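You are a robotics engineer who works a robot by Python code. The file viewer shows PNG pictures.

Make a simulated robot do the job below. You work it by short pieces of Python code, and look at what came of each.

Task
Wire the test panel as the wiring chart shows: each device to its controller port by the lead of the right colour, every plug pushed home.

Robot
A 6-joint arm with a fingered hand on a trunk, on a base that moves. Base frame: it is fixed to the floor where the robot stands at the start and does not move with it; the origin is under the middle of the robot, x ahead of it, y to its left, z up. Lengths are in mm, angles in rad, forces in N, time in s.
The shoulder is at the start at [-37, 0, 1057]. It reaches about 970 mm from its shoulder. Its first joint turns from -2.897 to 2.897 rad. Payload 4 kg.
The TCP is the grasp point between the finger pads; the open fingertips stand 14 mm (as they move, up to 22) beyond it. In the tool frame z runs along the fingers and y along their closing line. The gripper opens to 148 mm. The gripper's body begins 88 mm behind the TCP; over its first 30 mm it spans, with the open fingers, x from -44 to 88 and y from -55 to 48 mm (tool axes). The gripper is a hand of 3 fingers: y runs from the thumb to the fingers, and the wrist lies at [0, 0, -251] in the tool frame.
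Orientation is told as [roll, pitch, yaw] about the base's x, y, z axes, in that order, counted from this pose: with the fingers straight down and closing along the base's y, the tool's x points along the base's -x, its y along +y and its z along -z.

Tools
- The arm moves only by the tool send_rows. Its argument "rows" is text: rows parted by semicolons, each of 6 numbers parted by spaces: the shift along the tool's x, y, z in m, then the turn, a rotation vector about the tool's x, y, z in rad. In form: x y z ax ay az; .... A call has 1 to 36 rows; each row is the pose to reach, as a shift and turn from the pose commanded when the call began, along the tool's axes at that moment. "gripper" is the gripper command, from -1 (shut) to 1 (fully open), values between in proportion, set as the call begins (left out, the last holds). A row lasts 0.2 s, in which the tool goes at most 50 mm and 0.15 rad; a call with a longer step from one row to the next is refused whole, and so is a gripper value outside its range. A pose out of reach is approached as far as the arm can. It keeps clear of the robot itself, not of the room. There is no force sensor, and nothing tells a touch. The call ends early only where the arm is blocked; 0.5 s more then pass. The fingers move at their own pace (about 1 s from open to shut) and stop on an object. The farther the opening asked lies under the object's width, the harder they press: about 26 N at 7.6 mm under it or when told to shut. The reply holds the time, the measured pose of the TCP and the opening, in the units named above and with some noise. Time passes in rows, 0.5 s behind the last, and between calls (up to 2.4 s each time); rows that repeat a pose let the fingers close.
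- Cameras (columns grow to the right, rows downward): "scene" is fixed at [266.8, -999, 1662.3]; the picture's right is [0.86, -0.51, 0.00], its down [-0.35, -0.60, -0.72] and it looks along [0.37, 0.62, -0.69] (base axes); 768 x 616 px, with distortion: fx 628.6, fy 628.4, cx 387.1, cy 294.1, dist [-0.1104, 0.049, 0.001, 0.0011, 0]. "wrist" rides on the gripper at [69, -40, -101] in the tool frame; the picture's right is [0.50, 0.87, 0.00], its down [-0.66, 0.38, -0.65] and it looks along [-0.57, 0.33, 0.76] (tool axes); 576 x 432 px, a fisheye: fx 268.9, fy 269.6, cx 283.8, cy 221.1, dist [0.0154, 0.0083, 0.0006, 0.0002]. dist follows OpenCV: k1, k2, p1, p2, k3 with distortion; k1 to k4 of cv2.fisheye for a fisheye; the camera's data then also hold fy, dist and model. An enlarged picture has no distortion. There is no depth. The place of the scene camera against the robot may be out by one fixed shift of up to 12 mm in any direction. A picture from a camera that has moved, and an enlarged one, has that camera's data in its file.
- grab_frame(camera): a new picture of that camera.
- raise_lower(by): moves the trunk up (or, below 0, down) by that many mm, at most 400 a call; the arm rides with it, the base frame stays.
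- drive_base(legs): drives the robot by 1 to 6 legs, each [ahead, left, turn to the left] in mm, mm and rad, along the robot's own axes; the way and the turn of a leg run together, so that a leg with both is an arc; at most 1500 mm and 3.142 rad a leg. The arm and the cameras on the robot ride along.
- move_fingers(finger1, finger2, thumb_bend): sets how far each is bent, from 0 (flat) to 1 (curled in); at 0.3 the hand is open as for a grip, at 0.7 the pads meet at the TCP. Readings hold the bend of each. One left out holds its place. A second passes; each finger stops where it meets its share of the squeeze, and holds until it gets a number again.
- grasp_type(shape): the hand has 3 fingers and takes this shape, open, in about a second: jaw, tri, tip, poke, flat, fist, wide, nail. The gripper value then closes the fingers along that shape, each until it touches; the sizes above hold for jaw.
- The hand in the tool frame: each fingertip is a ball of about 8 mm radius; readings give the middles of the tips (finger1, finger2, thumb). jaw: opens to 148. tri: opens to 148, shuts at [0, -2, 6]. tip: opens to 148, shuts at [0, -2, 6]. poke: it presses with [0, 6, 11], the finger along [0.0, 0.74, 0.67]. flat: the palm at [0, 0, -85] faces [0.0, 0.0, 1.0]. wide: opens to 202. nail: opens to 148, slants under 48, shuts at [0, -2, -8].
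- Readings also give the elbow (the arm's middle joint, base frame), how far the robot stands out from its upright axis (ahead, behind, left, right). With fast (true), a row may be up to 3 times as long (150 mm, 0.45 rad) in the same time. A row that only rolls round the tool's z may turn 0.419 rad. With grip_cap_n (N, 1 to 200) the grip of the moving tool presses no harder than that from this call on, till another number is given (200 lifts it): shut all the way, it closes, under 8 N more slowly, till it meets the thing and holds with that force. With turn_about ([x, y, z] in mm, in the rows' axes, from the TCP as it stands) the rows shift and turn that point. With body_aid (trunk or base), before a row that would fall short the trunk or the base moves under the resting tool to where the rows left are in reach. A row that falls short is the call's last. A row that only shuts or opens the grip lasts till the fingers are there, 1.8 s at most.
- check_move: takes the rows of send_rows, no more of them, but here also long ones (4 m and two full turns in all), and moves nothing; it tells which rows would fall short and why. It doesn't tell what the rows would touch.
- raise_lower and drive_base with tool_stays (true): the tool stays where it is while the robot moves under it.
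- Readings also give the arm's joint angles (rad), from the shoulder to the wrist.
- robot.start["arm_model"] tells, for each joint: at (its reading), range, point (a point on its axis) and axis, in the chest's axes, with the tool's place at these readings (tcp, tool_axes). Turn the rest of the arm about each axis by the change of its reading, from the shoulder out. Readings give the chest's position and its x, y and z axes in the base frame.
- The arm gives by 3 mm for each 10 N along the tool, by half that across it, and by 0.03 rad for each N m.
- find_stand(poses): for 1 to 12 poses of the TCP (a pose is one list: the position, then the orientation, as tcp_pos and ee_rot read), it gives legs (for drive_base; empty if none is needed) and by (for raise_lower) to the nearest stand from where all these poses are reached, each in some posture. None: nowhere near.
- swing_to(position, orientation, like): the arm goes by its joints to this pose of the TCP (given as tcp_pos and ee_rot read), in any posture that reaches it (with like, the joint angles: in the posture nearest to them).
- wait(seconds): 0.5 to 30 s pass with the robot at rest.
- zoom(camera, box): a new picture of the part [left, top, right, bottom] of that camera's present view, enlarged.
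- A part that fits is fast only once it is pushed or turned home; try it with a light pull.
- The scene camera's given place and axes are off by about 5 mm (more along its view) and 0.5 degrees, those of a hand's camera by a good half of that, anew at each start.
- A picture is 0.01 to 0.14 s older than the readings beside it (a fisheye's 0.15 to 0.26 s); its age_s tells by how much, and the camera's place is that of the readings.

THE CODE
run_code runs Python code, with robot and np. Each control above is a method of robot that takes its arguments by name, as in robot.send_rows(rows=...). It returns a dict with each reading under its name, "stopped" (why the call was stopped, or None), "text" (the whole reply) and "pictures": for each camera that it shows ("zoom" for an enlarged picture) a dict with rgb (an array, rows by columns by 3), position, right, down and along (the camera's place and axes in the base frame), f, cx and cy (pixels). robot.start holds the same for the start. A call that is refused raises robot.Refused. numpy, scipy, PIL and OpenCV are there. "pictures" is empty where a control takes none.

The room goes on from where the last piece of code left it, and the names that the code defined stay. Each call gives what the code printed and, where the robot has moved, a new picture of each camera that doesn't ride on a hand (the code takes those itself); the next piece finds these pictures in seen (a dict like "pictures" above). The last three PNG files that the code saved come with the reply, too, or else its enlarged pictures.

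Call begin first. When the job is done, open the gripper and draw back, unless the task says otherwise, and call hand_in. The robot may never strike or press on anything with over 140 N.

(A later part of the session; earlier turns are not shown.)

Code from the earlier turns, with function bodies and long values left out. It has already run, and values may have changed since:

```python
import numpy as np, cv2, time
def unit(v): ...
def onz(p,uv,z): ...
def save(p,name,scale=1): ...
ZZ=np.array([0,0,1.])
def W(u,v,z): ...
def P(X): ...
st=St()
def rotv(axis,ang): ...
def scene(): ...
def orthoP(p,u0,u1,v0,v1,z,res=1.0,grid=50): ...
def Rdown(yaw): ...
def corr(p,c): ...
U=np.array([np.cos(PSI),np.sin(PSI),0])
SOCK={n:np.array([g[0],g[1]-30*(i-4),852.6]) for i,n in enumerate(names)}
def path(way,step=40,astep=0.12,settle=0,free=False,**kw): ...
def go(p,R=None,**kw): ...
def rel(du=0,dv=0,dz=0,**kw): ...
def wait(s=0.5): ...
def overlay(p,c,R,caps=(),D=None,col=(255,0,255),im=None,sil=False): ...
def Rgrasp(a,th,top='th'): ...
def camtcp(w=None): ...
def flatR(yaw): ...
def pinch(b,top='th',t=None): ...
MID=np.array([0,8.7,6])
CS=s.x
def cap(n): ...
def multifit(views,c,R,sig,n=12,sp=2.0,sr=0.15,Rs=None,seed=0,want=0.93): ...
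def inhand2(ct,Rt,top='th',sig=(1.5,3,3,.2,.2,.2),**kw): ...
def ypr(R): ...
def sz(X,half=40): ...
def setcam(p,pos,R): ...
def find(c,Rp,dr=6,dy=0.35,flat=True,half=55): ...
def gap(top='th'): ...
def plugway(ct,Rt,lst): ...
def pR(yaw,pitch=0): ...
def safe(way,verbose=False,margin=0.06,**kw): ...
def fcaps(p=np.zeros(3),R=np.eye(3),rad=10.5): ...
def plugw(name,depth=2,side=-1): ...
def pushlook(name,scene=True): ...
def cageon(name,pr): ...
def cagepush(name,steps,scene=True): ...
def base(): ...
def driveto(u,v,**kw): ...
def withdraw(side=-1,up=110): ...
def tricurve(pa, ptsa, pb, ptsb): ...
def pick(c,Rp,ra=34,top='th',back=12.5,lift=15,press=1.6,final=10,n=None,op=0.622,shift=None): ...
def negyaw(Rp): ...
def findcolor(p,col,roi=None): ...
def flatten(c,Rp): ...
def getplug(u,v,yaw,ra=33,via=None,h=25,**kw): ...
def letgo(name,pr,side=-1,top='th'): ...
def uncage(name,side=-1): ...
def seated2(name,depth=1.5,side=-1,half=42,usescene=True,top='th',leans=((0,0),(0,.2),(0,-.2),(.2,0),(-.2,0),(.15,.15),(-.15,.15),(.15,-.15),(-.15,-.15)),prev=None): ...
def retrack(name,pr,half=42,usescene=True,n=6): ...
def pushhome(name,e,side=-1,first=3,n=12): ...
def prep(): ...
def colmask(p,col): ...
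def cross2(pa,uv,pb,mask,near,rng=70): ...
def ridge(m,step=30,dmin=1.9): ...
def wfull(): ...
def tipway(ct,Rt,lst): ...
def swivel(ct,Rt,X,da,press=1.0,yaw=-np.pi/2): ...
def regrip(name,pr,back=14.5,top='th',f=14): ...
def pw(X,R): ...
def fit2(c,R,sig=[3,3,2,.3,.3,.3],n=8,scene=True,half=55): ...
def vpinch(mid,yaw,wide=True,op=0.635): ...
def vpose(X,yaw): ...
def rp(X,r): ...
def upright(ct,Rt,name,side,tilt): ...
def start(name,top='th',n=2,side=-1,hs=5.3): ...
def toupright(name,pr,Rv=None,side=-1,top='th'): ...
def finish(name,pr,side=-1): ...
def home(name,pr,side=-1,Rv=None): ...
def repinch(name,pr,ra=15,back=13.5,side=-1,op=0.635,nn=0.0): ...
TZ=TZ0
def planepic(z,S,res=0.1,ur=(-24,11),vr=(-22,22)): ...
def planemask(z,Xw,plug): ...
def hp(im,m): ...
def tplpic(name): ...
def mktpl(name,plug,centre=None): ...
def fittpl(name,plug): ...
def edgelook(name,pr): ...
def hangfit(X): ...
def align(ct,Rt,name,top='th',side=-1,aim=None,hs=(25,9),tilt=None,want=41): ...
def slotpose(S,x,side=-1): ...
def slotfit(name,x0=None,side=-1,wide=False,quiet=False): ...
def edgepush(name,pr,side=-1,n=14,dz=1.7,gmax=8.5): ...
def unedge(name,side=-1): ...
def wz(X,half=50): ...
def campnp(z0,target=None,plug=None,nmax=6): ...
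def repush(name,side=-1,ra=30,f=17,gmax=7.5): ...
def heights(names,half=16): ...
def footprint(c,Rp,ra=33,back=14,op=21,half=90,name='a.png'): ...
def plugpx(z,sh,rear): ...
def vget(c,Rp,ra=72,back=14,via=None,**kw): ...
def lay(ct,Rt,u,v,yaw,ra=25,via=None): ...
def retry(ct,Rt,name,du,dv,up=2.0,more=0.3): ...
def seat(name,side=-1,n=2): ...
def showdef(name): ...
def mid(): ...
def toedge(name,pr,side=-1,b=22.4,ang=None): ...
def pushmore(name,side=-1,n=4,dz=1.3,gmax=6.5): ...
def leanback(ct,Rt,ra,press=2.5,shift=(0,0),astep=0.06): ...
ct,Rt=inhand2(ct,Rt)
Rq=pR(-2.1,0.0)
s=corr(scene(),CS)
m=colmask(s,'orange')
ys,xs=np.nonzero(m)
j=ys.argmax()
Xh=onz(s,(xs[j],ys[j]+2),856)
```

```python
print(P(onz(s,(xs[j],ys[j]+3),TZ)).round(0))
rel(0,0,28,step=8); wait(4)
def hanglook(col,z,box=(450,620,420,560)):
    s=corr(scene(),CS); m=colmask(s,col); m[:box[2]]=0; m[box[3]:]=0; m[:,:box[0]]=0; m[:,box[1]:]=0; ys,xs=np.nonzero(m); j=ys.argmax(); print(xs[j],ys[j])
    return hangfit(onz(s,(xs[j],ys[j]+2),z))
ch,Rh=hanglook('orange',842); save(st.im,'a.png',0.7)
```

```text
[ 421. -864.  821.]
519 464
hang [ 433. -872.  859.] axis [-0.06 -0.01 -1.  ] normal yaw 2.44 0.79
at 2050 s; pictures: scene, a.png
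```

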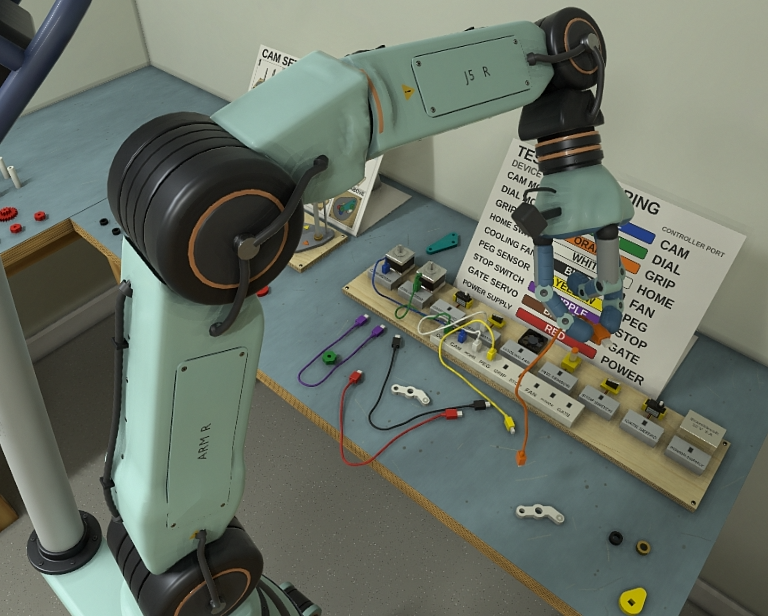

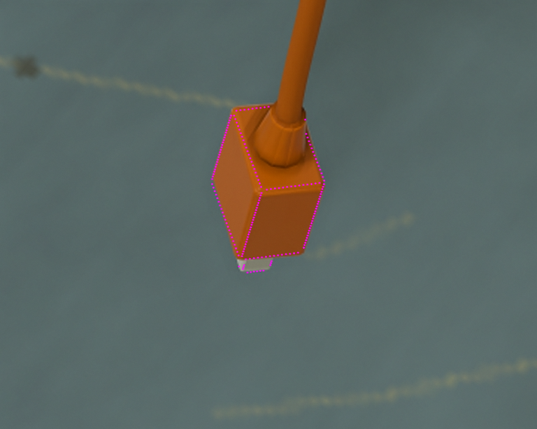

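```python
Rq=pR(-2.0,0.05)
safe(plugway(ct,Rt,[(W(395,-945,1215),Rq)]),step=6,astep=0.04); wait(2)
safe(plugway(ct,Rt,[(W(395,-945,1196),Rq),(W(375,-922,1188),Rq),(W(345,-888,1158),Rq),(W(325,-862,1115),Rq)]),step=8); wait(0.5); print(gap())
save(sz(W(430,-860,840),45)['rgb'],'a.png')
```

```text
26.53356365059168
at 2059 s; pictures: scene, a.png
```

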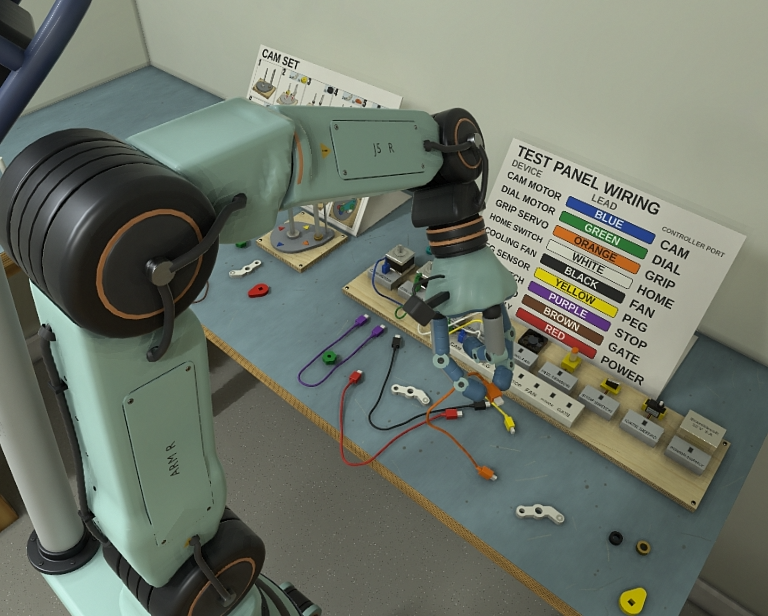

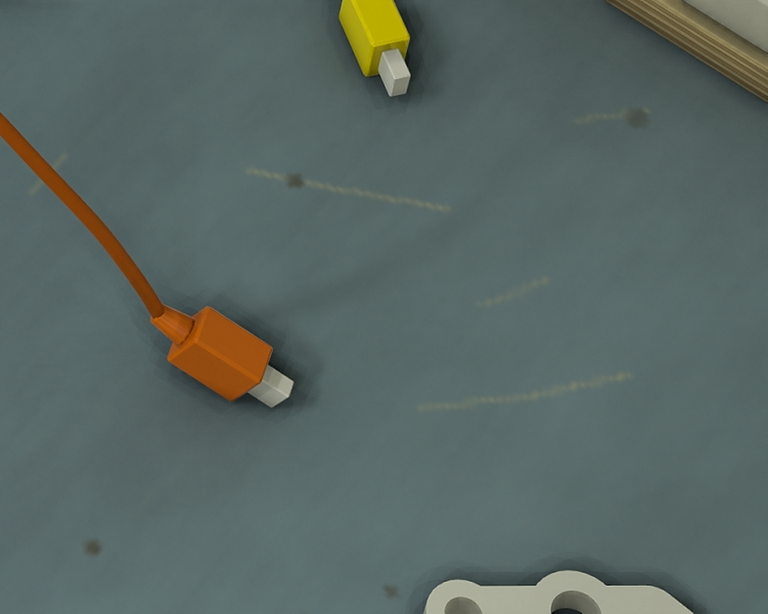

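```python
name='GRIP'; S=W(*SOCK[name])
safe(plugway(ct,Rt,[(W(400,-850,1060),pR(-1.6,0.15)),(W(480,-830,1010),pR(-1.15,0.6)),(W(530,-795,975),pR(-1.1,1.1)),(W(562,-765,935),pR(-1.3,1.4))]),step=12,astep=0.06); wait(0.5); print(gap())
ct,Rt=inhand2(ct,Rt); i0=st.im
save(sz(W(510,-790,880),100)['rgb'],'a.png'); save(wfull()['rgb'],'b.png',1.5)
```

```text
26.53356365059168
sh [-0.71 -5.02 14.72] ang 60.2 ax_x 0.024 n_x -0.068 {'n': 125, 'good': 0.92} tips in plug frame [[-13.8, -14.6, 2.6], [-13.2, 11.9, 4.7]]
at 2067 s; pictures: scene, a.png, b.png
```

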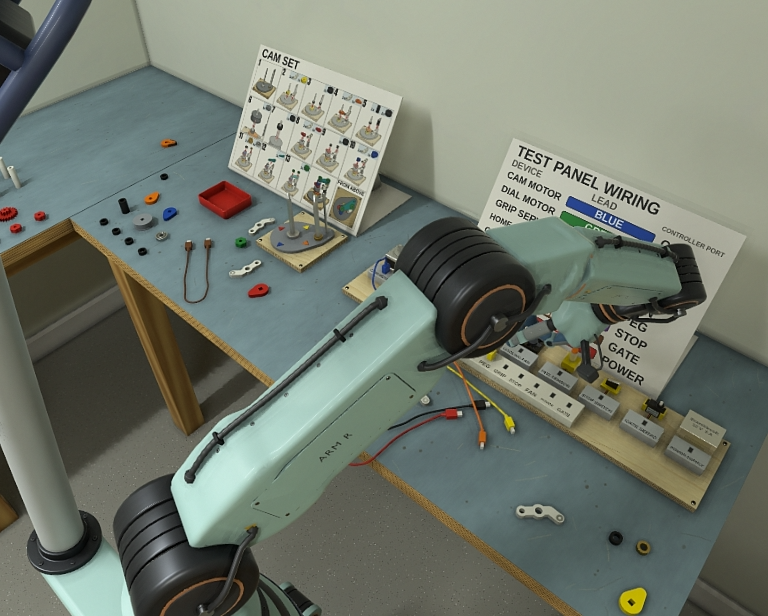

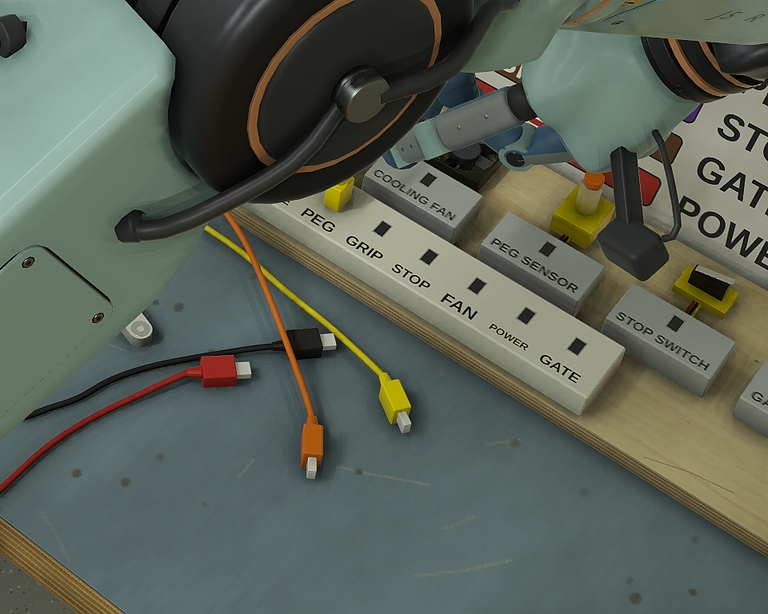

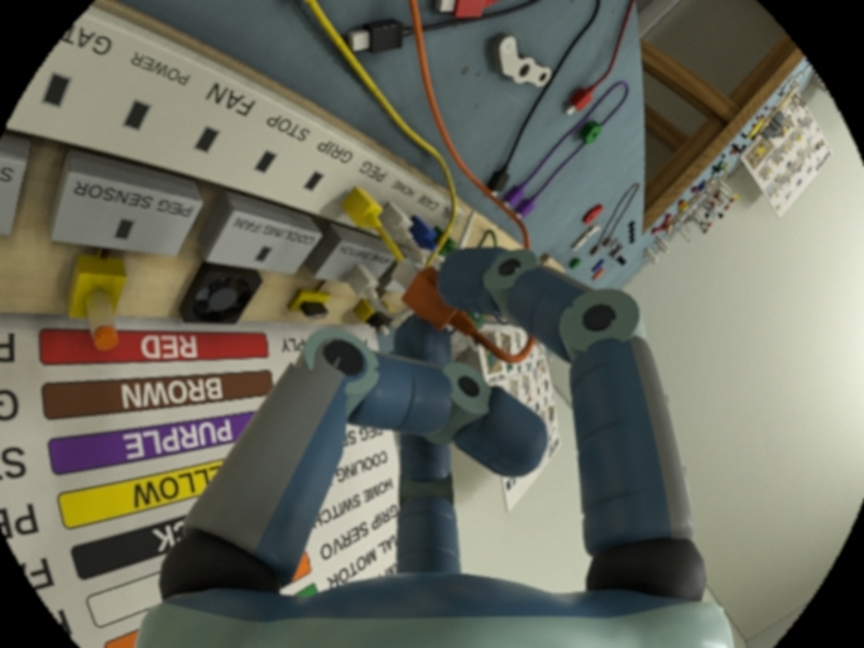

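```python
ct,Rt=align(ct,Rt,name,aim=(-0.5,-0.15),tilt=0.22); save(wfull()['rgb'],'b.png',1.3)
```

```text
sh [-0.48 -5.23 14.18] ang 61.7 ax_x 0.036 n_x -0.028 {'n': 127, 'good': 0.88} tips in plug frame [[-13.5, -14.4, 3.0], [-13.1, 12.1, 4.1]]
avgfit [-0.41 -5.3  14.07] sd [0.05 0.02 0.09] {'n': 127, 'good': 0.88} tips in plug frame [[-13.4, -14.4, 3.0], [-13.2, 12.2, 4.0]]
avgfit [-0.63 -5.1  14.42] sd [0.08 0.03 0.14] {'n': 126, 'good': 0.94} tips in plug frame [[-13.8, -14.4, 2.7], [-13.1, 12.1, 4.3]]
tip [-0.11  1.89 10.63] diff [-0.51  1.26  1.74] lean [ 0.022 -0.19 ] tw 0.025 moved [0.05 0.04 0.02] 0.92 pnp 3 0.01 (True, 0.94)
tip [-0.37  0.09  3.67] diff [-0.38  1.51  1.42] lean [ 0.005 -0.214] tw 0.002 moved [0.1  0.07 0.03] 0.87 pnp 3 0.01 (True, 0.91)
tip [-0.39  0.07  2.65] diff [-0.29  1.68  1.32] lean [ 0.004 -0.215] tw 0.003 moved [0.11 0.08 0.04] 0.86 pnp 3 0.02 (True, 0.93)
tip [-0.22  0.05  1.69] diff [-0.04  1.84  1.27] lean [ 0.005 -0.214] tw 0.001 moved [0.18 0.12 0.06] 0.88 pnp 3 0.03 (True, 0.94)
tip [-0.24  0.01 -0.18] diff [0.14 1.94 1.3 ] lean [ 0.003 -0.214] tw 0.002 moved [0.24 0.2  0.13] 0.94 pnp 3 0.02 (True, 0.95)
tip [-0.48 -0.16 -1.13] diff [-0.1   1.77  1.64] lean [ 0.005 -0.214] tw 0.002 moved [0.51 0.47 0.41] 0.95 pnp 3 0.02 (True, 0.93)
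tilt 0.22
at 2076 s; pictures: scene, a.png, b.png
```

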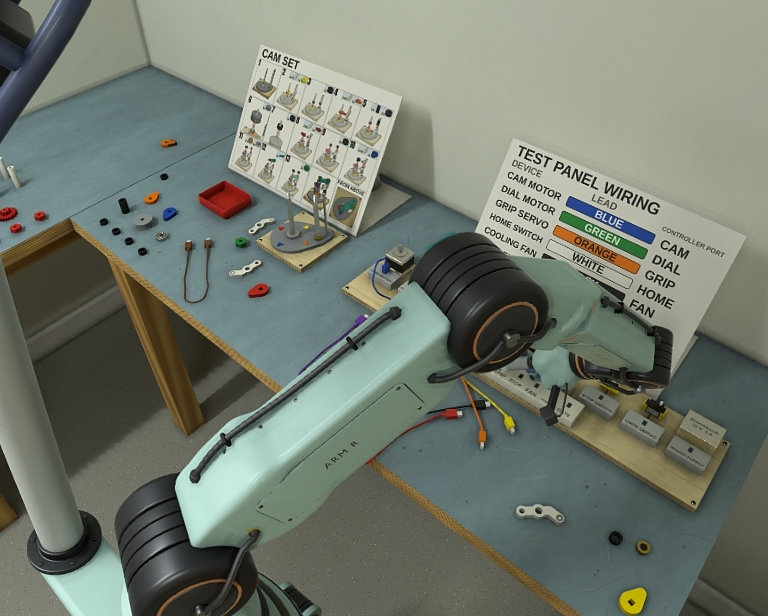

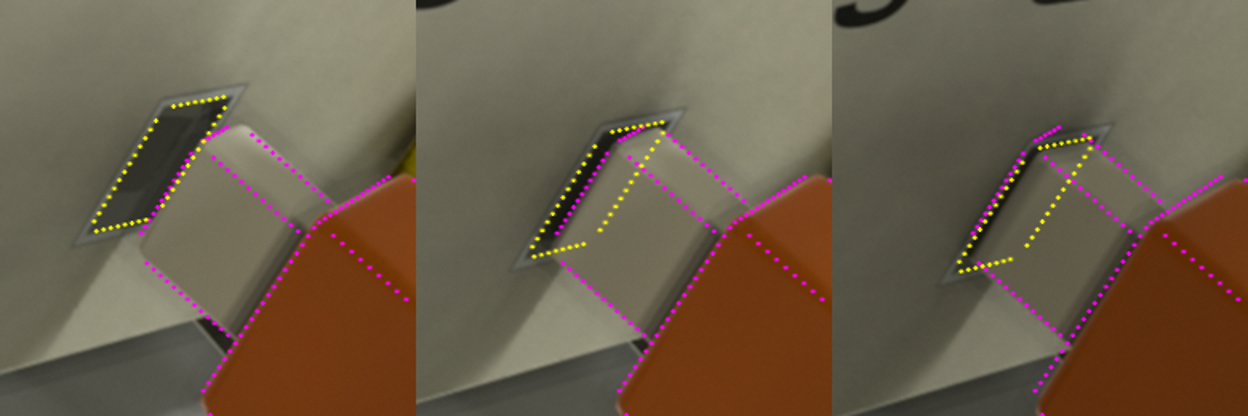

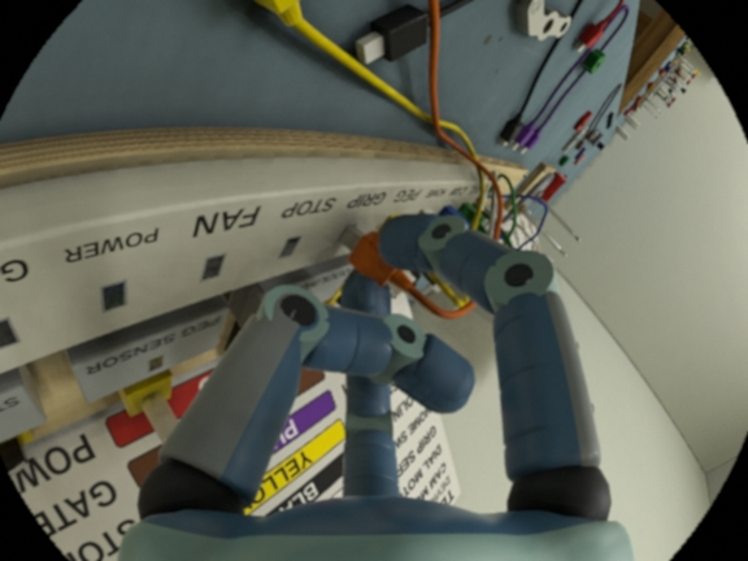

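```python
ct,Rt=upright(ct,Rt,name,-1,0.24)
```

```text
tip [-0.14 -0.06 -0.61] diff [-0.01  1.65  1.8 ] lean [ 0.024 -0.135] tw 0.007 moved [1.11 0.84 0.61] 0.95 pnp 3 0.02 (True, 0.94)
tip [-0.17  0.05 -0.8 ] diff [-0.31  1.49  1.26] lean [ 0.037 -0.073] tw 0.01 moved [1.1  0.84 0.5 ] 0.96 pnp 3 0.03 (True, 0.95)
tip [ 0.03  0.36 -0.83] diff [-0.39  1.52  1.45] lean [ 0.042 -0.014] tw 0.01 moved [0.74 0.47 0.2 ] 1.0 pnp 3 0.01 (True, 0.94)
tip [ 0.62  1.01 -1.02] diff [0.19 2.19 1.46] lean [0.031 0.019] tw -0.003 moved [0.72 0.48 0.14] 0.97 pnp 3 0.02 (True, 0.95)
at 2080 s; pictures: scene, b.png
```

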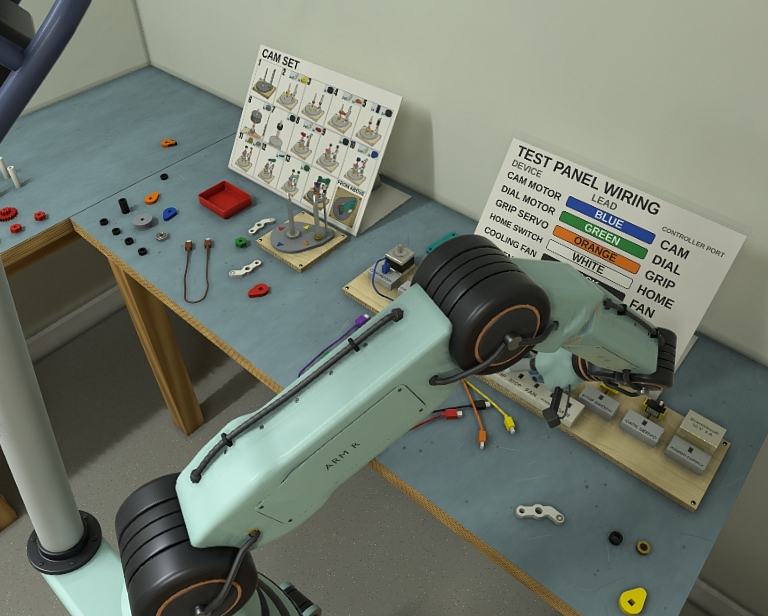

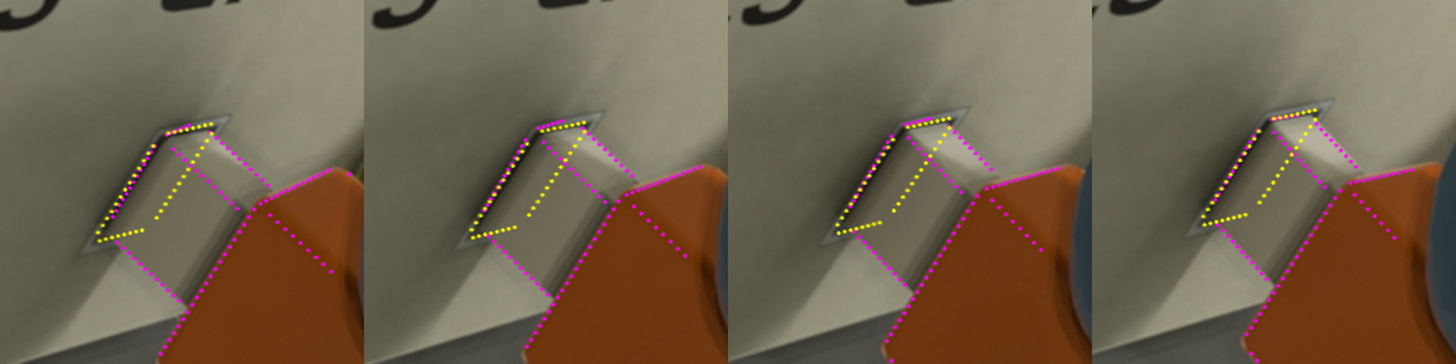

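```python
src='''
def relean(ang,side=-1):
    p,R=st.cmd; m=mid(); a0=np.degrees(np.arccos(-R[2,2])); R1=rotv(U,side*np.radians(a0-ang))@R
    print('lean',round(a0,1),'->',round(np.degrees(np.arccos(-R1[2,2])),1))
    go(p+R@m-R1@m,R1,step=2,astep=0.03); wait(0.5)
def mid(): return np.array(st.r['fingertips'])[:2].mean(0)
'''
open('lib25.py','a').write(src); exec(src)
R=st.cmd[1]; print(np.degrees(np.arccos(-(rotv(U,-0.15)@R)[2,2])),np.degrees(np.arccos(-R[2,2])))
rel(0,0.3,-0.5); 
if np.degrees(np.arccos(-(rotv(U,-0.15)@R)[2,2]))<np.degrees(np.arccos(-R[2,2])):
    relean(42); pr=seat(name,n=3)
```

```text
39.40124854784401 47.97210671642938
lean 48.0 -> 42.0
GRIP h 6.8 lean [ 0.01 -0.  ] tw -0.03 off [-0.2  0.1] sc 0.74 pin [-12.5  -1.    4.3] gap 26.5 give [-0.1  1.3  0.9] pnp 3
GRIP h 5.7 lean [-0.04 -0.05] tw 0.03 off [-0.1  0.3] sc 0.78 pin [-12.9  -1.8   5.2] gap 24.8 give [-0.5  1.1  1.6] pnp 3
GRIP h 5.5 lean [-0.03 -0.03] tw 0.05 off [0.  0.1] sc 0.79 pin [-12.7  -1.7   4.8] gap 24.8 give [0.2 1.7 2.2] pnp 3
GRIP h 5.7 lean [0.03 0.07] tw -0.03 off [-0.   0.1] sc 0.82 pin [-12.1  -1.    4.2] gap 24.8 give [-0.2  1.   2.2] pnp 3
at 2087 s; pictures: scene, a.png
```

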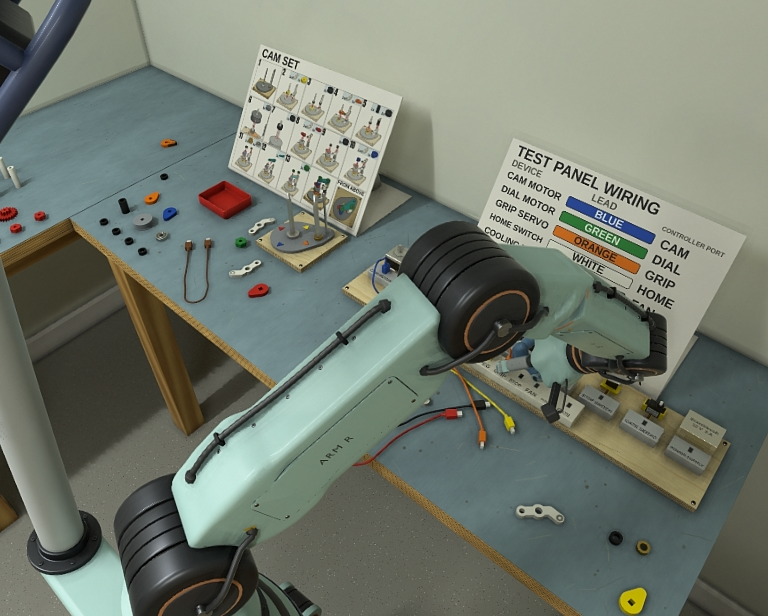

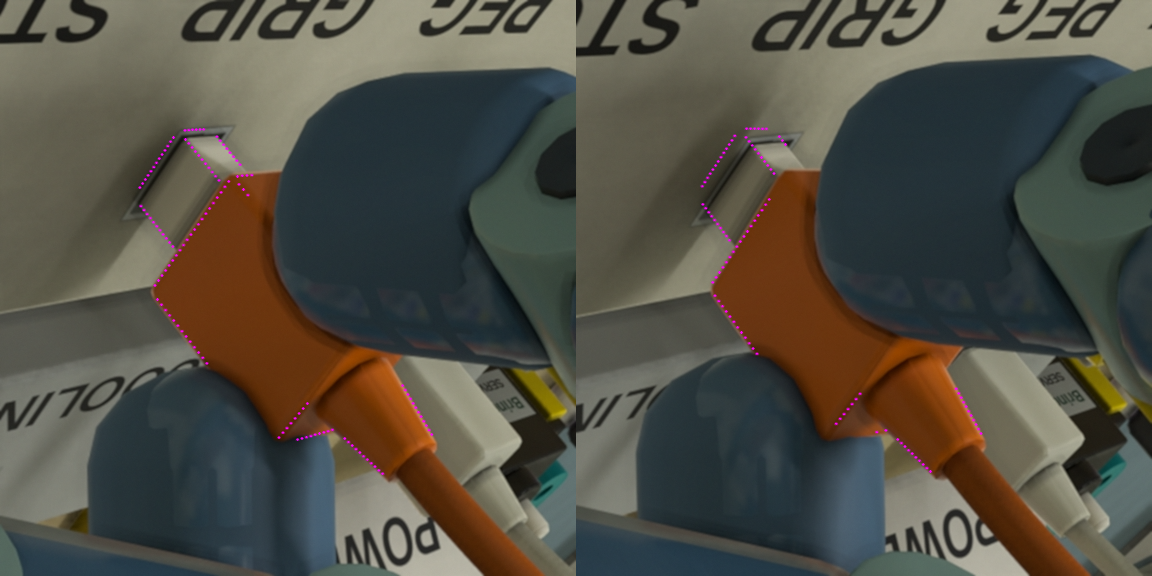

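```python
pr=toedge(name,pr,ang=39)
if abs(st.pin[2])<3.6 and st.pin[0]<-20 and st.h<7: pr=edgepush(name,pr)
```

```text
GRIP h 6.0 lean [-0.2   0.06] tw 0.03 off [ 0.1 -0.1] sc 0.79 pin [-21.9  -5.3  -6.1] gap 30.9 give [-0.1  1.9  0.7] pnp 3
   want [ 6.  -3.2  0.1]
GRIP h 5.8 lean [-0.21  0.03] tw -0.07 off [ 0.1 -0.1] sc 0.8 pin [-22.7  -4.1  -1.7] gap 30.9 give [-0.   2.1  0.5] pnp 3
   want [ 4.3  0.7 -0.1]
GRIP h 5.5 lean [-0.11  0.12] tw -0.05 off [0.2 0. ] sc 0.81 pin [-23.7  -1.6  -0.5] gap 20.1 give [-0.3  2.   1.1] pnp 3
GRIP h 6.0 lean [-0.05  0.08] tw -0.05 off [0.2 0.1] sc 0.81 pin [-23.3  -0.8  -1.6] gap 20.1 give [0.2 1.6 1.2] pnp 3
GRIP h 5.3 lean [-0.01 -0.02] tw -0.01 off [0.1 0.2] sc 0.79 pin [-24.   -1.7  -0.2] gap 20.7 give [-0.5  1.4  1.2] pnp 3
GRIP h 5.0 lean [-0.02  0.02] tw -0.02 off [0.2 0.2] sc 0.8 pin [-23.4  -2.   -0.3] gap 17.9 give [-0.5  1.5  1.4] pnp 3
GRIP h 5.3 lean [0.01 0.06] tw -0.02 off [0.1 0. ] sc 0.81 pin [-22.7  -1.2  -1.1] gap 17.9 give [-0.2  0.8  2.6] pnp 3
GRIP h 4.6 lean [0.02 0.01] tw -0.02 off [0.1 0.1] sc 0.83 pin [-22.4  -1.   -1.2] gap 17.9 give [-0.4  1.4  3.3] pnp 3
GRIP h 3.9 lean [-0.   -0.02] tw -0.03 off [ 0.2 -0.1] sc 0.83 pin [-22.7  -0.8  -1.4] gap 18.5 give [-0.   1.5  4. ] pnp 3
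GRIP h 3.4 lean [ 0.01 -0.03] tw -0.03 off [0.1 0.1] sc 0.83 pin [-23.1  -1.4  -2. ] gap 18.0 give [-0.4  1.2  4.4] pnp 3
GRIP h 1.2 lean [ 0.02 -0.02] tw -0.02 off [0.1 0. ] sc 0.84 pin [-23.2  -1.2  -2.2] gap 18.0 give [-0.5  1.3  3.9] pnp 3
GRIP h 0.1 lean [ 0.01 -0.02] tw -0.02 off [0.  0.1] sc 0.82 pin [-22.4  -1.1  -2.4] gap 18.0 give [-0.2  1.6  3.8] pnp 3
GRIP h -0.2 lean [-0.01 -0.05] tw -0.01 off [-0.3 -0.3] sc 0.84 pin [-23.2  -0.1  -2.2] gap 17.3 give [-0.5  1.   4.9] pnp 3
at 2114 s; pictures: scene, b.png, a.png
```

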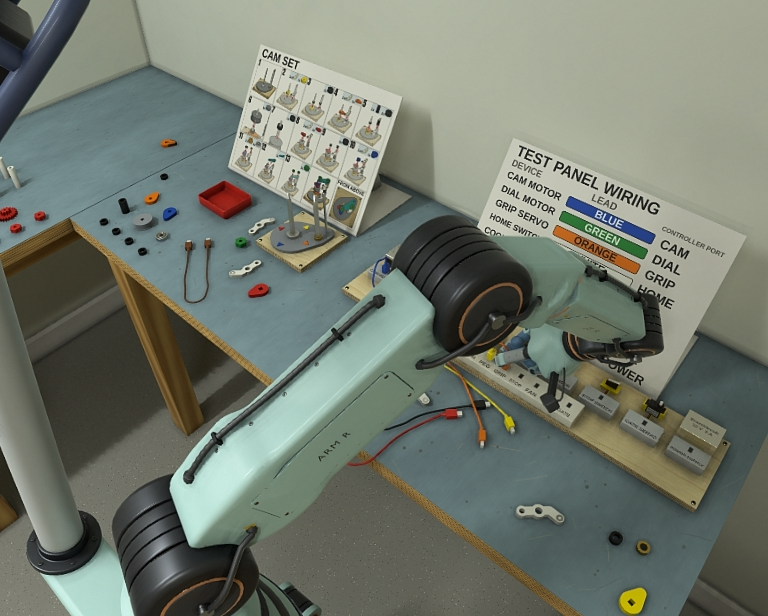

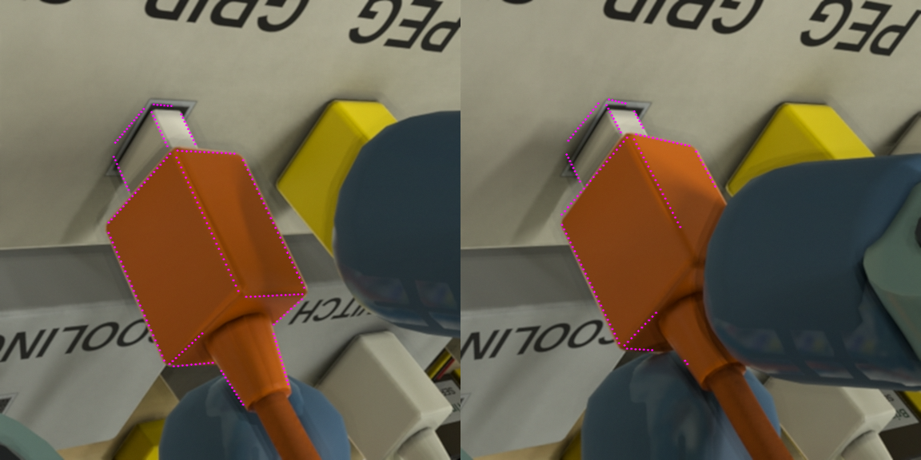

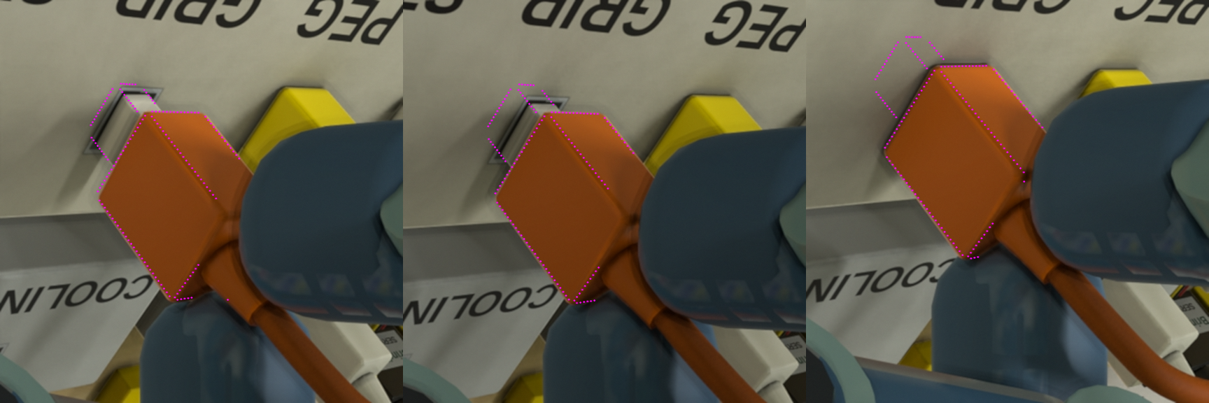

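```python
pr=unedge(name); st.tpl=None; withdraw(); print(P(st.cmd[0]).round(0))
safe([(W(480,-780,1020),Rdown(0))],free=True); wait(0.5)
w=wfull(); 
safe([(W(520,-620,1080),Rdown(0))],free=True); driveto(46,-660)
heights(['GRIP','PEG'])
z=sz(W(490,-760,850),110); save(z['rgb'],'a.png')
save(orthoP(w,340,660,-930,-580,TZ+6,0.45,20),'c.png')
```

```text
last give 5.0
GRIP h 0.2 lean [0.05 0.06] tw -0.03 off [-0.   0.1] sc 0.77 pin [-28.    0.6  -7.2] gap 45.9 give [-0.2  1.2  1.2] pnp 3
[ 558. -799.  986.]
base [  41.94 -657.85    0.  ] tcp [ 523. -558. 1078.] [538.0, 307.0, 356.0, 260.0]
GRIP [ 0.05 -0.12 -0.68] {'n': 74, 'good': 1.0}
PEG [ 0.12 -0.25 -0.58] {'n': 73, 'good': 0.99}
at 2129 s; pictures: scene, b.png, a.png, c.png
```

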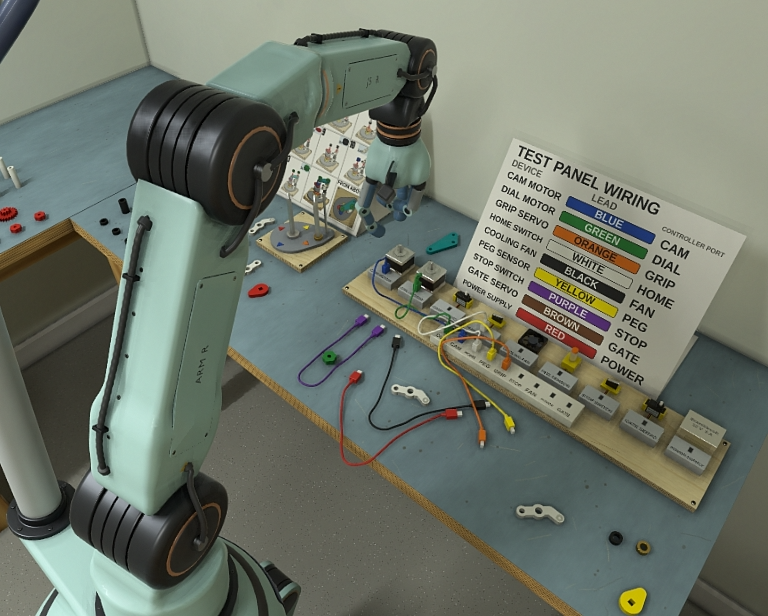

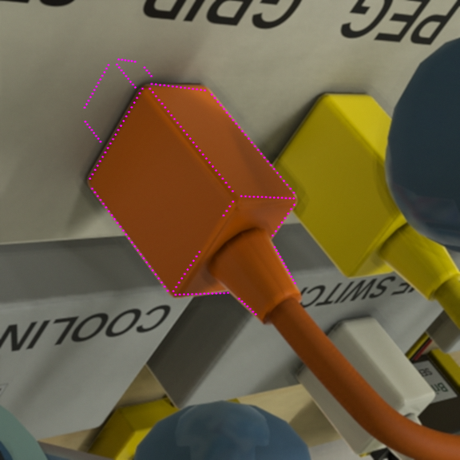

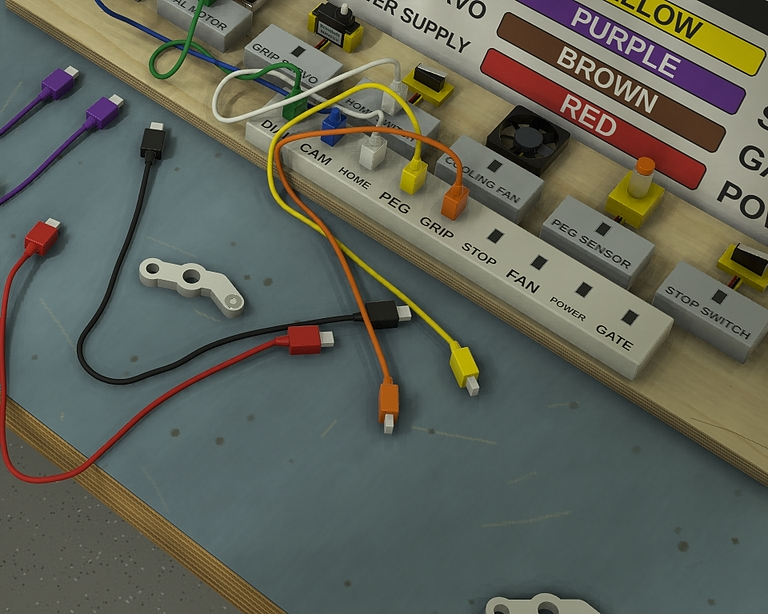

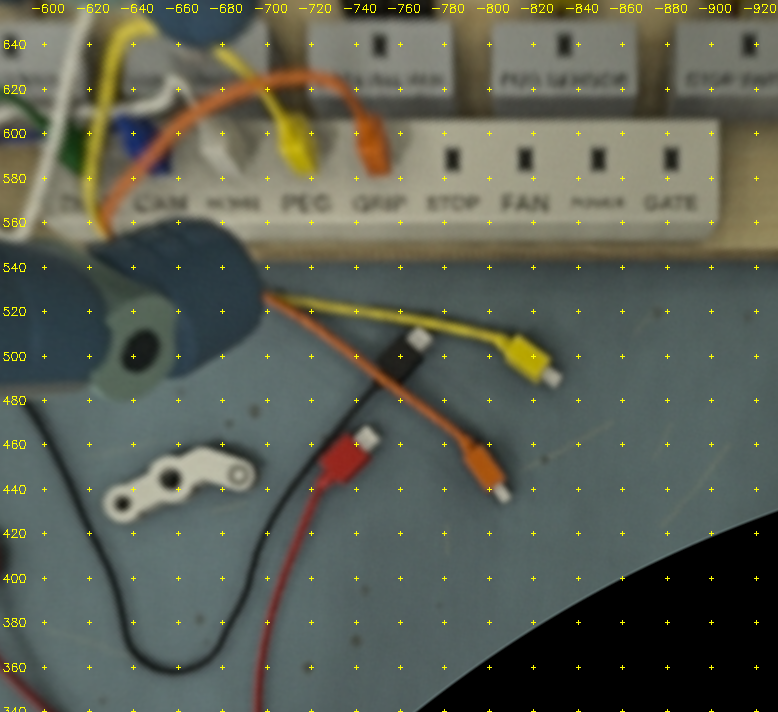

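```python
src='''
def vpose2(X,yaw,ra=78,m=MID):
    R=flatR(yaw)@Rgrasp(np.array([1.,0,0]),np.radians(90-ra)); return X-R@m,R
def anyfind(c,yaw,rolls=(0,0.785,1.57,-0.785),n=10,half=55):
    z=wz(c-6*flatR(yaw)[:,0],half); p,R=camtcp(z); caps=fcaps(p,R,10.5); best=None
    for r in rolls:
        c0=c.copy(); c0[2]=TZ+7*abs(np.sin(r))+5*abs(np.cos(r))
        c2,R2,info=multifit([(z,caps)],c0,flatR(yaw)@rotv([1,0,0],r),[4,4,1.0,.25,.25,.3],n=n,sp=3,sr=0.2)
        if best is None or info['good']>best[2]['good']: best=(c2,R2,info)
        if info['good']>0.93: break
    c2,R2,info=best
    low=min((c2+R2@np.array(x))[2] for x in [(a,b,n) for a in(0,-18) for b in(-7,7) for n in(-5,5)]+[(8,b,n) for b in(-4,4) for n in (-2.2,2.2)])
    d=unit(c2-z['position']); st.im=overlay(z,c2,R2,caps); st.info=info; st.e=p-st.cmd[0]; c2=c2+d*np.clip((TZ-low)/d[2],-4,4)
    print('plug',P(c2).round(1),ypr(R2),info,'low',round(low-TZ,1),'e',P(st.e).round(1)); return c2,R2
def above(u,v,yaw,ra=78,h=32,via=None,b=0.56):
    cap(20); pinch(b); p,R=vpose2(W(u,v,TZ+8)-12*flatR(yaw)[:,0],yaw,ra)
    safe((via or [])+[(p+ZZ*70,R)],free=True); go(p+ZZ*h,R,step=20); wait(0.5)
def sidegrab(c,Rp,ra=78,back=11,h=8.5):
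    yaw=negyaw(Rp); e=st.e*0.7; X=c-back*Rp[:,0]; X[2]=TZ+h; p,R=vpose2(X,yaw,ra,np.array([0,7.5,5.5])); p=p-e
    go(p+ZZ*16,R,step=15); pinch(0.63); go(p,R,step=5); pinch(0.66)
    for k in (5,8):
        cap(k); pinch(0.76); wait(0.5); print(k,round(gap(),1),end='; ')
    return R.T@(c-p-e),R.T@Rp
def rollover(c,Rp,sgn,ra=80,b=0.52,back=9,extra=0):
    # push the plug over toward sgn*(left of its axis) with one fingertip
    yaw=negyaw(Rp); Rf=flatR(yaw); L=Rf[:,1]*sgn; cap(20); pinch(b); T=np.array(st.r['fingertips'])[:2]
    R=Rf@Rgrasp(np.array([1.,0,0]),np.radians(90-ra)); t=T[np.argmin((T@R.T)@L)]; X=c-back*Rp[:,0]; X[2]=TZ; X=X-st.e*0.7
    way=[(X+L*a+ZZ*h-R@t,R) for a,h in [(-18,35),(-18,11.5),(-13.5,11.5),(-7,17),(0.3,20.5),(9.8,20.5),(15+extra,17.5)]]
    safe(way[:1],step=15); path(way[1:2],step=6); path(way[2:],step=2); wait(1.0); rel(0,0,22,step=5); wait(0.5)
    return X+L*12+back*Rf[:,0]+ZZ*5
'''
open('lib26.py','w').write(src); exec(src)
above(442,-803,-2.5,via=[(W(470,-760,1000),Rdown(-0.8))])
cA,RA=anyfind(W(442,-803,TZ+7),-2.5,rolls=(1.57,)); save(st.im,'a.png',0.7)
```

```text
plug [ 442.2 -801.2  827.9] [-2.515  0.008  1.582] {'n': 160, 'good': 0.99} low 3.2 e [-0.7  1.3  1.1]
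at 2134 s; pictures: scene, a.png
```

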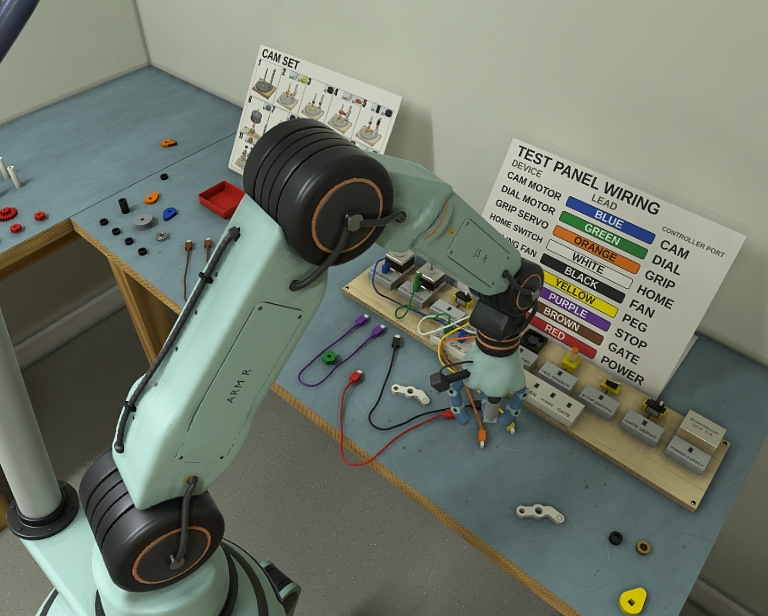

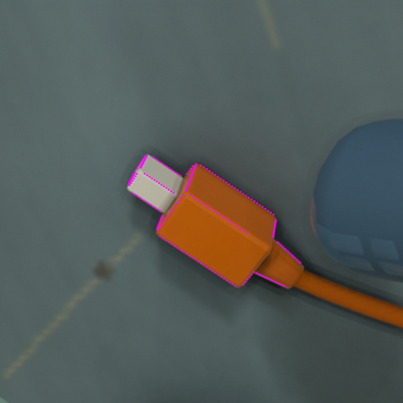

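```python
ct,Rt=sidegrab(cA,RA)
p,R=st.cmd; Rh=rotv(ZZ,0.45)@R; c0=p+R@ct
safe([(c0+ZZ*8-R@ct,R),(W(405,-876,TZ+14)-Rh@ct,Rh),(W(405,-876,TZ+7.5)-Rh@ct,Rh)],step=8,astep=0.06); wait(0.5); print(gap())
cap(10); pinch(0.66); pinch(0.58); rel(0,0,28,step=8); wait(0.5)
cA,RA=anyfind(W(405,-876,TZ+7),-2.07,rolls=(1.57,0)); save(st.im,'a.png',0.7); save(sz(W(440,-830,TZ+10),60)['rgb'],'b.png')
```

```text
5 22.1; 8 22.0; 22.50222211249369
plug [ 402.6 -876.5  828.7] [-2.14  -0.045  1.59 ] {'n': 158, 'good': 0.96} low 2.2 e [-1.8 -0.1  0.5]
at 2151 s; pictures: scene, a.png, b.png
```

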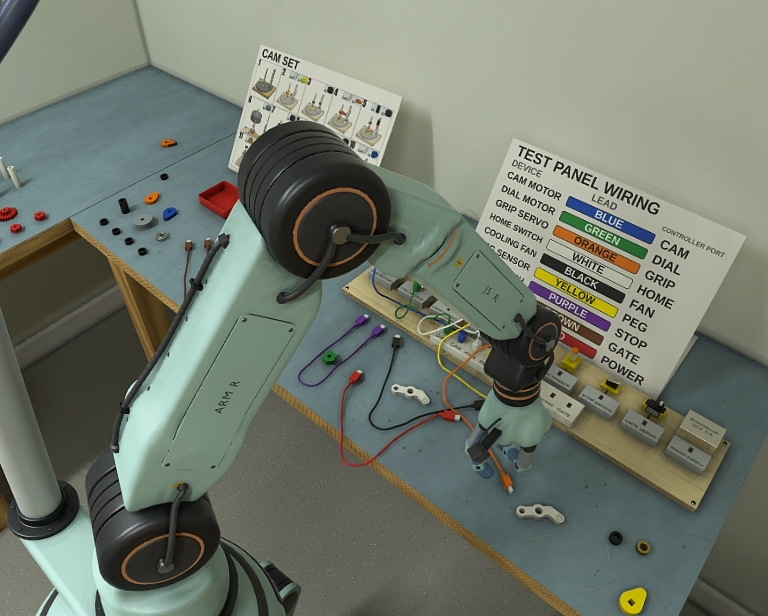

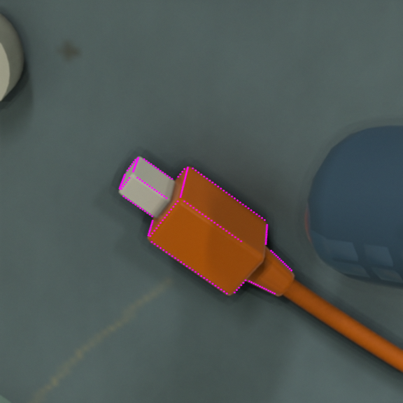

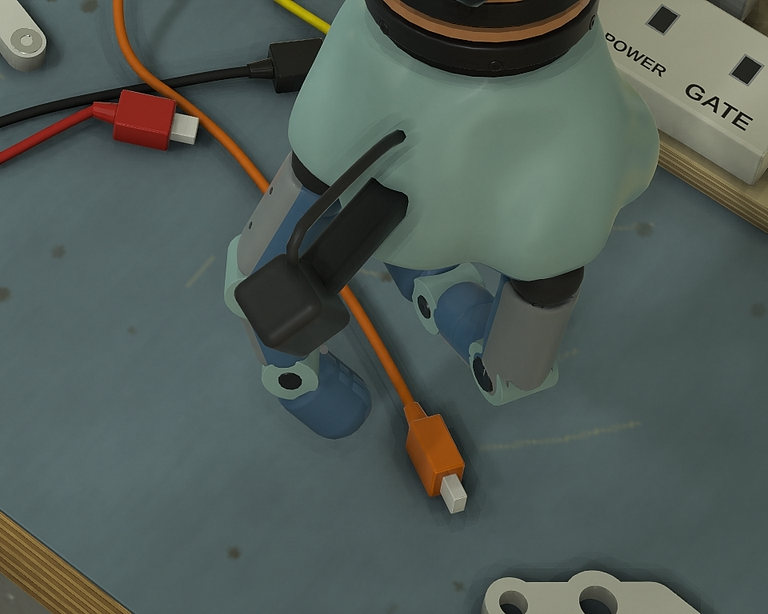

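```python
cn=rollover(cA,RA,+1); 
rel(*P(-flatR(-2.14)[:,1]*35)[:2],5,step=12); wait(0.5)
cA,RA=anyfind(cn,-2.14); save(st.im,'a.png',0.7); save(sz(cn,30)['rgb'],'b.png',0.7)
```

```text
plug [ 416.7 -882.3  827. ] [-2.03  -0.054  0.033] {'n': 164, 'good': 0.99} low 1.9 e [-0.6 -0.2  0.7]
at 2164 s; pictures: scene, a.png, b.png
```

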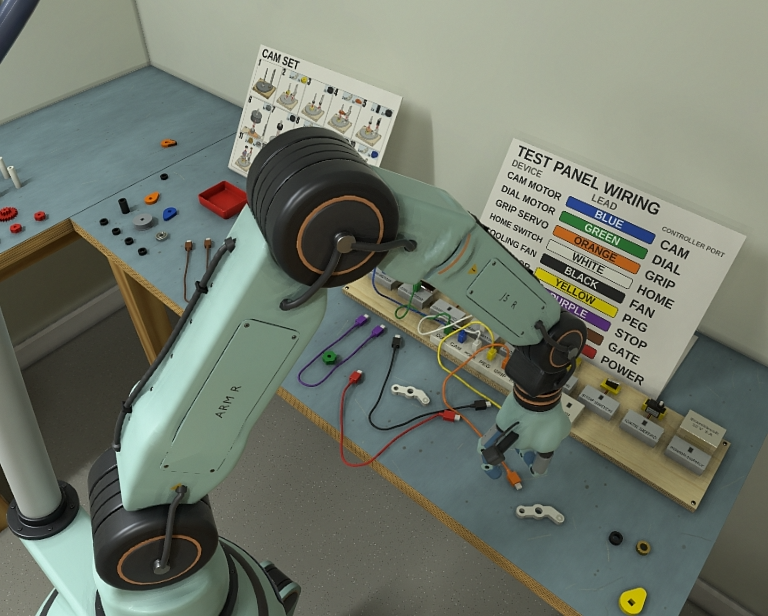

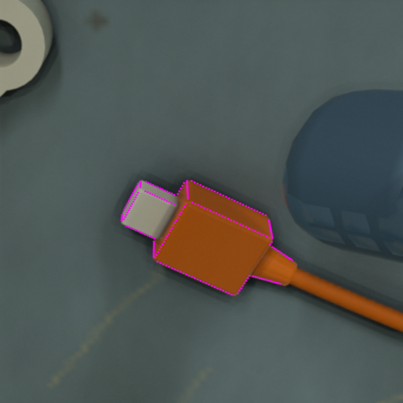

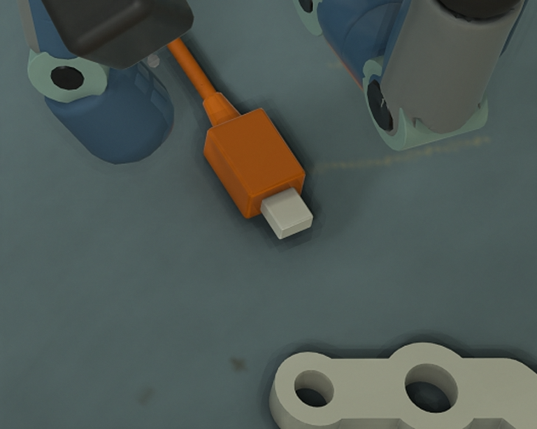

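```python
rel(0,0,40,step=15)
c_=P(cA); ct,Rt=getplug(c_[0],c_[1],negyaw(RA),ra=31,back=14); print(st.r['fingertips'])
```

```text
plug [ 418.  -882.9  827.3] [-2.044 -0.083 -0.   ] {'n': 174, 'good': 0.94} low 1.7 e [-0.1 -0.8  2.9]
ez [1.5 1.4 1.5] at table 0.4 6 28.3; 26.0
sh [ 1.34  0.04 14.82] ang 38.9 ax_x 0.013 n_x 0.135 {'n': 117, 'good': 0.99} tips in plug frame [[-9.9, -13.5, 2.7], [-9.9, 12.4, 0.6]]
[[15.0, 5.7, 6.4], [-11.0, 4.4, 5.8], [0.1, 27.8, -40.3]]
at 2180 s; pictures: scene, b.png
```

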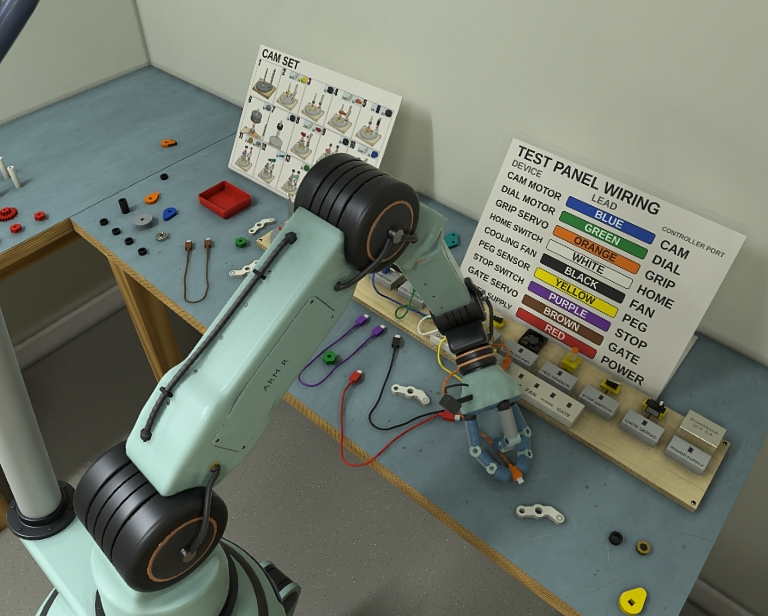

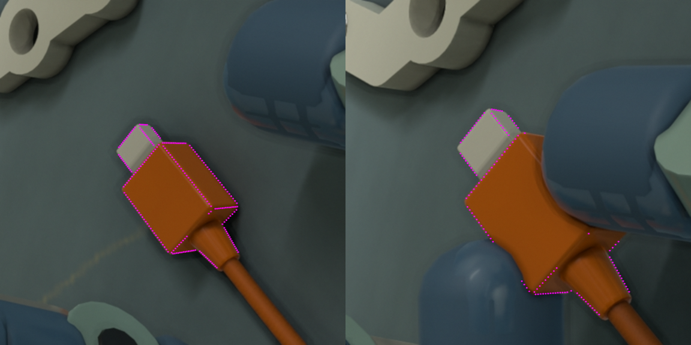

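```python
rel(0,0,-13,step=4); cap(10); pinch(0.64); pinch(0.58); rel(0,0,22,step=8); wait(0.5)
cA,RA=find(cA,RA,dr=8,dy=0.3); i0=st.im
ct,Rt=pick(*flatten(cA,RA),29,back=16.5); print(st.r['fingertips']); save(np.hstack([i0,st.im]),'a.png',0.7)
```

```text
plug [ 417.  -879.3  827.1] [-2.063 -0.07   0.013] {'n': 148, 'good': 0.96} low 0.1 e [-0.4  0.2  0.4]
ez [1.1 0.9 1.2] at table 1.0 6 27.1; 27.3
sh [ 0.12 -0.49 21.25] ang 35.2 ax_x -0.01 n_x 0.266 {'n': 120, 'good': 0.93} tips in plug frame [[-16.9, -13.6, 5.5], [-17.0, 13.6, 2.9]]
[[14.9, 7.8, 6.6], [-12.0, 4.1, 3.6], [-0.2, 28.0, -40.6]]
at 2196 s; pictures: scene, a.png
```

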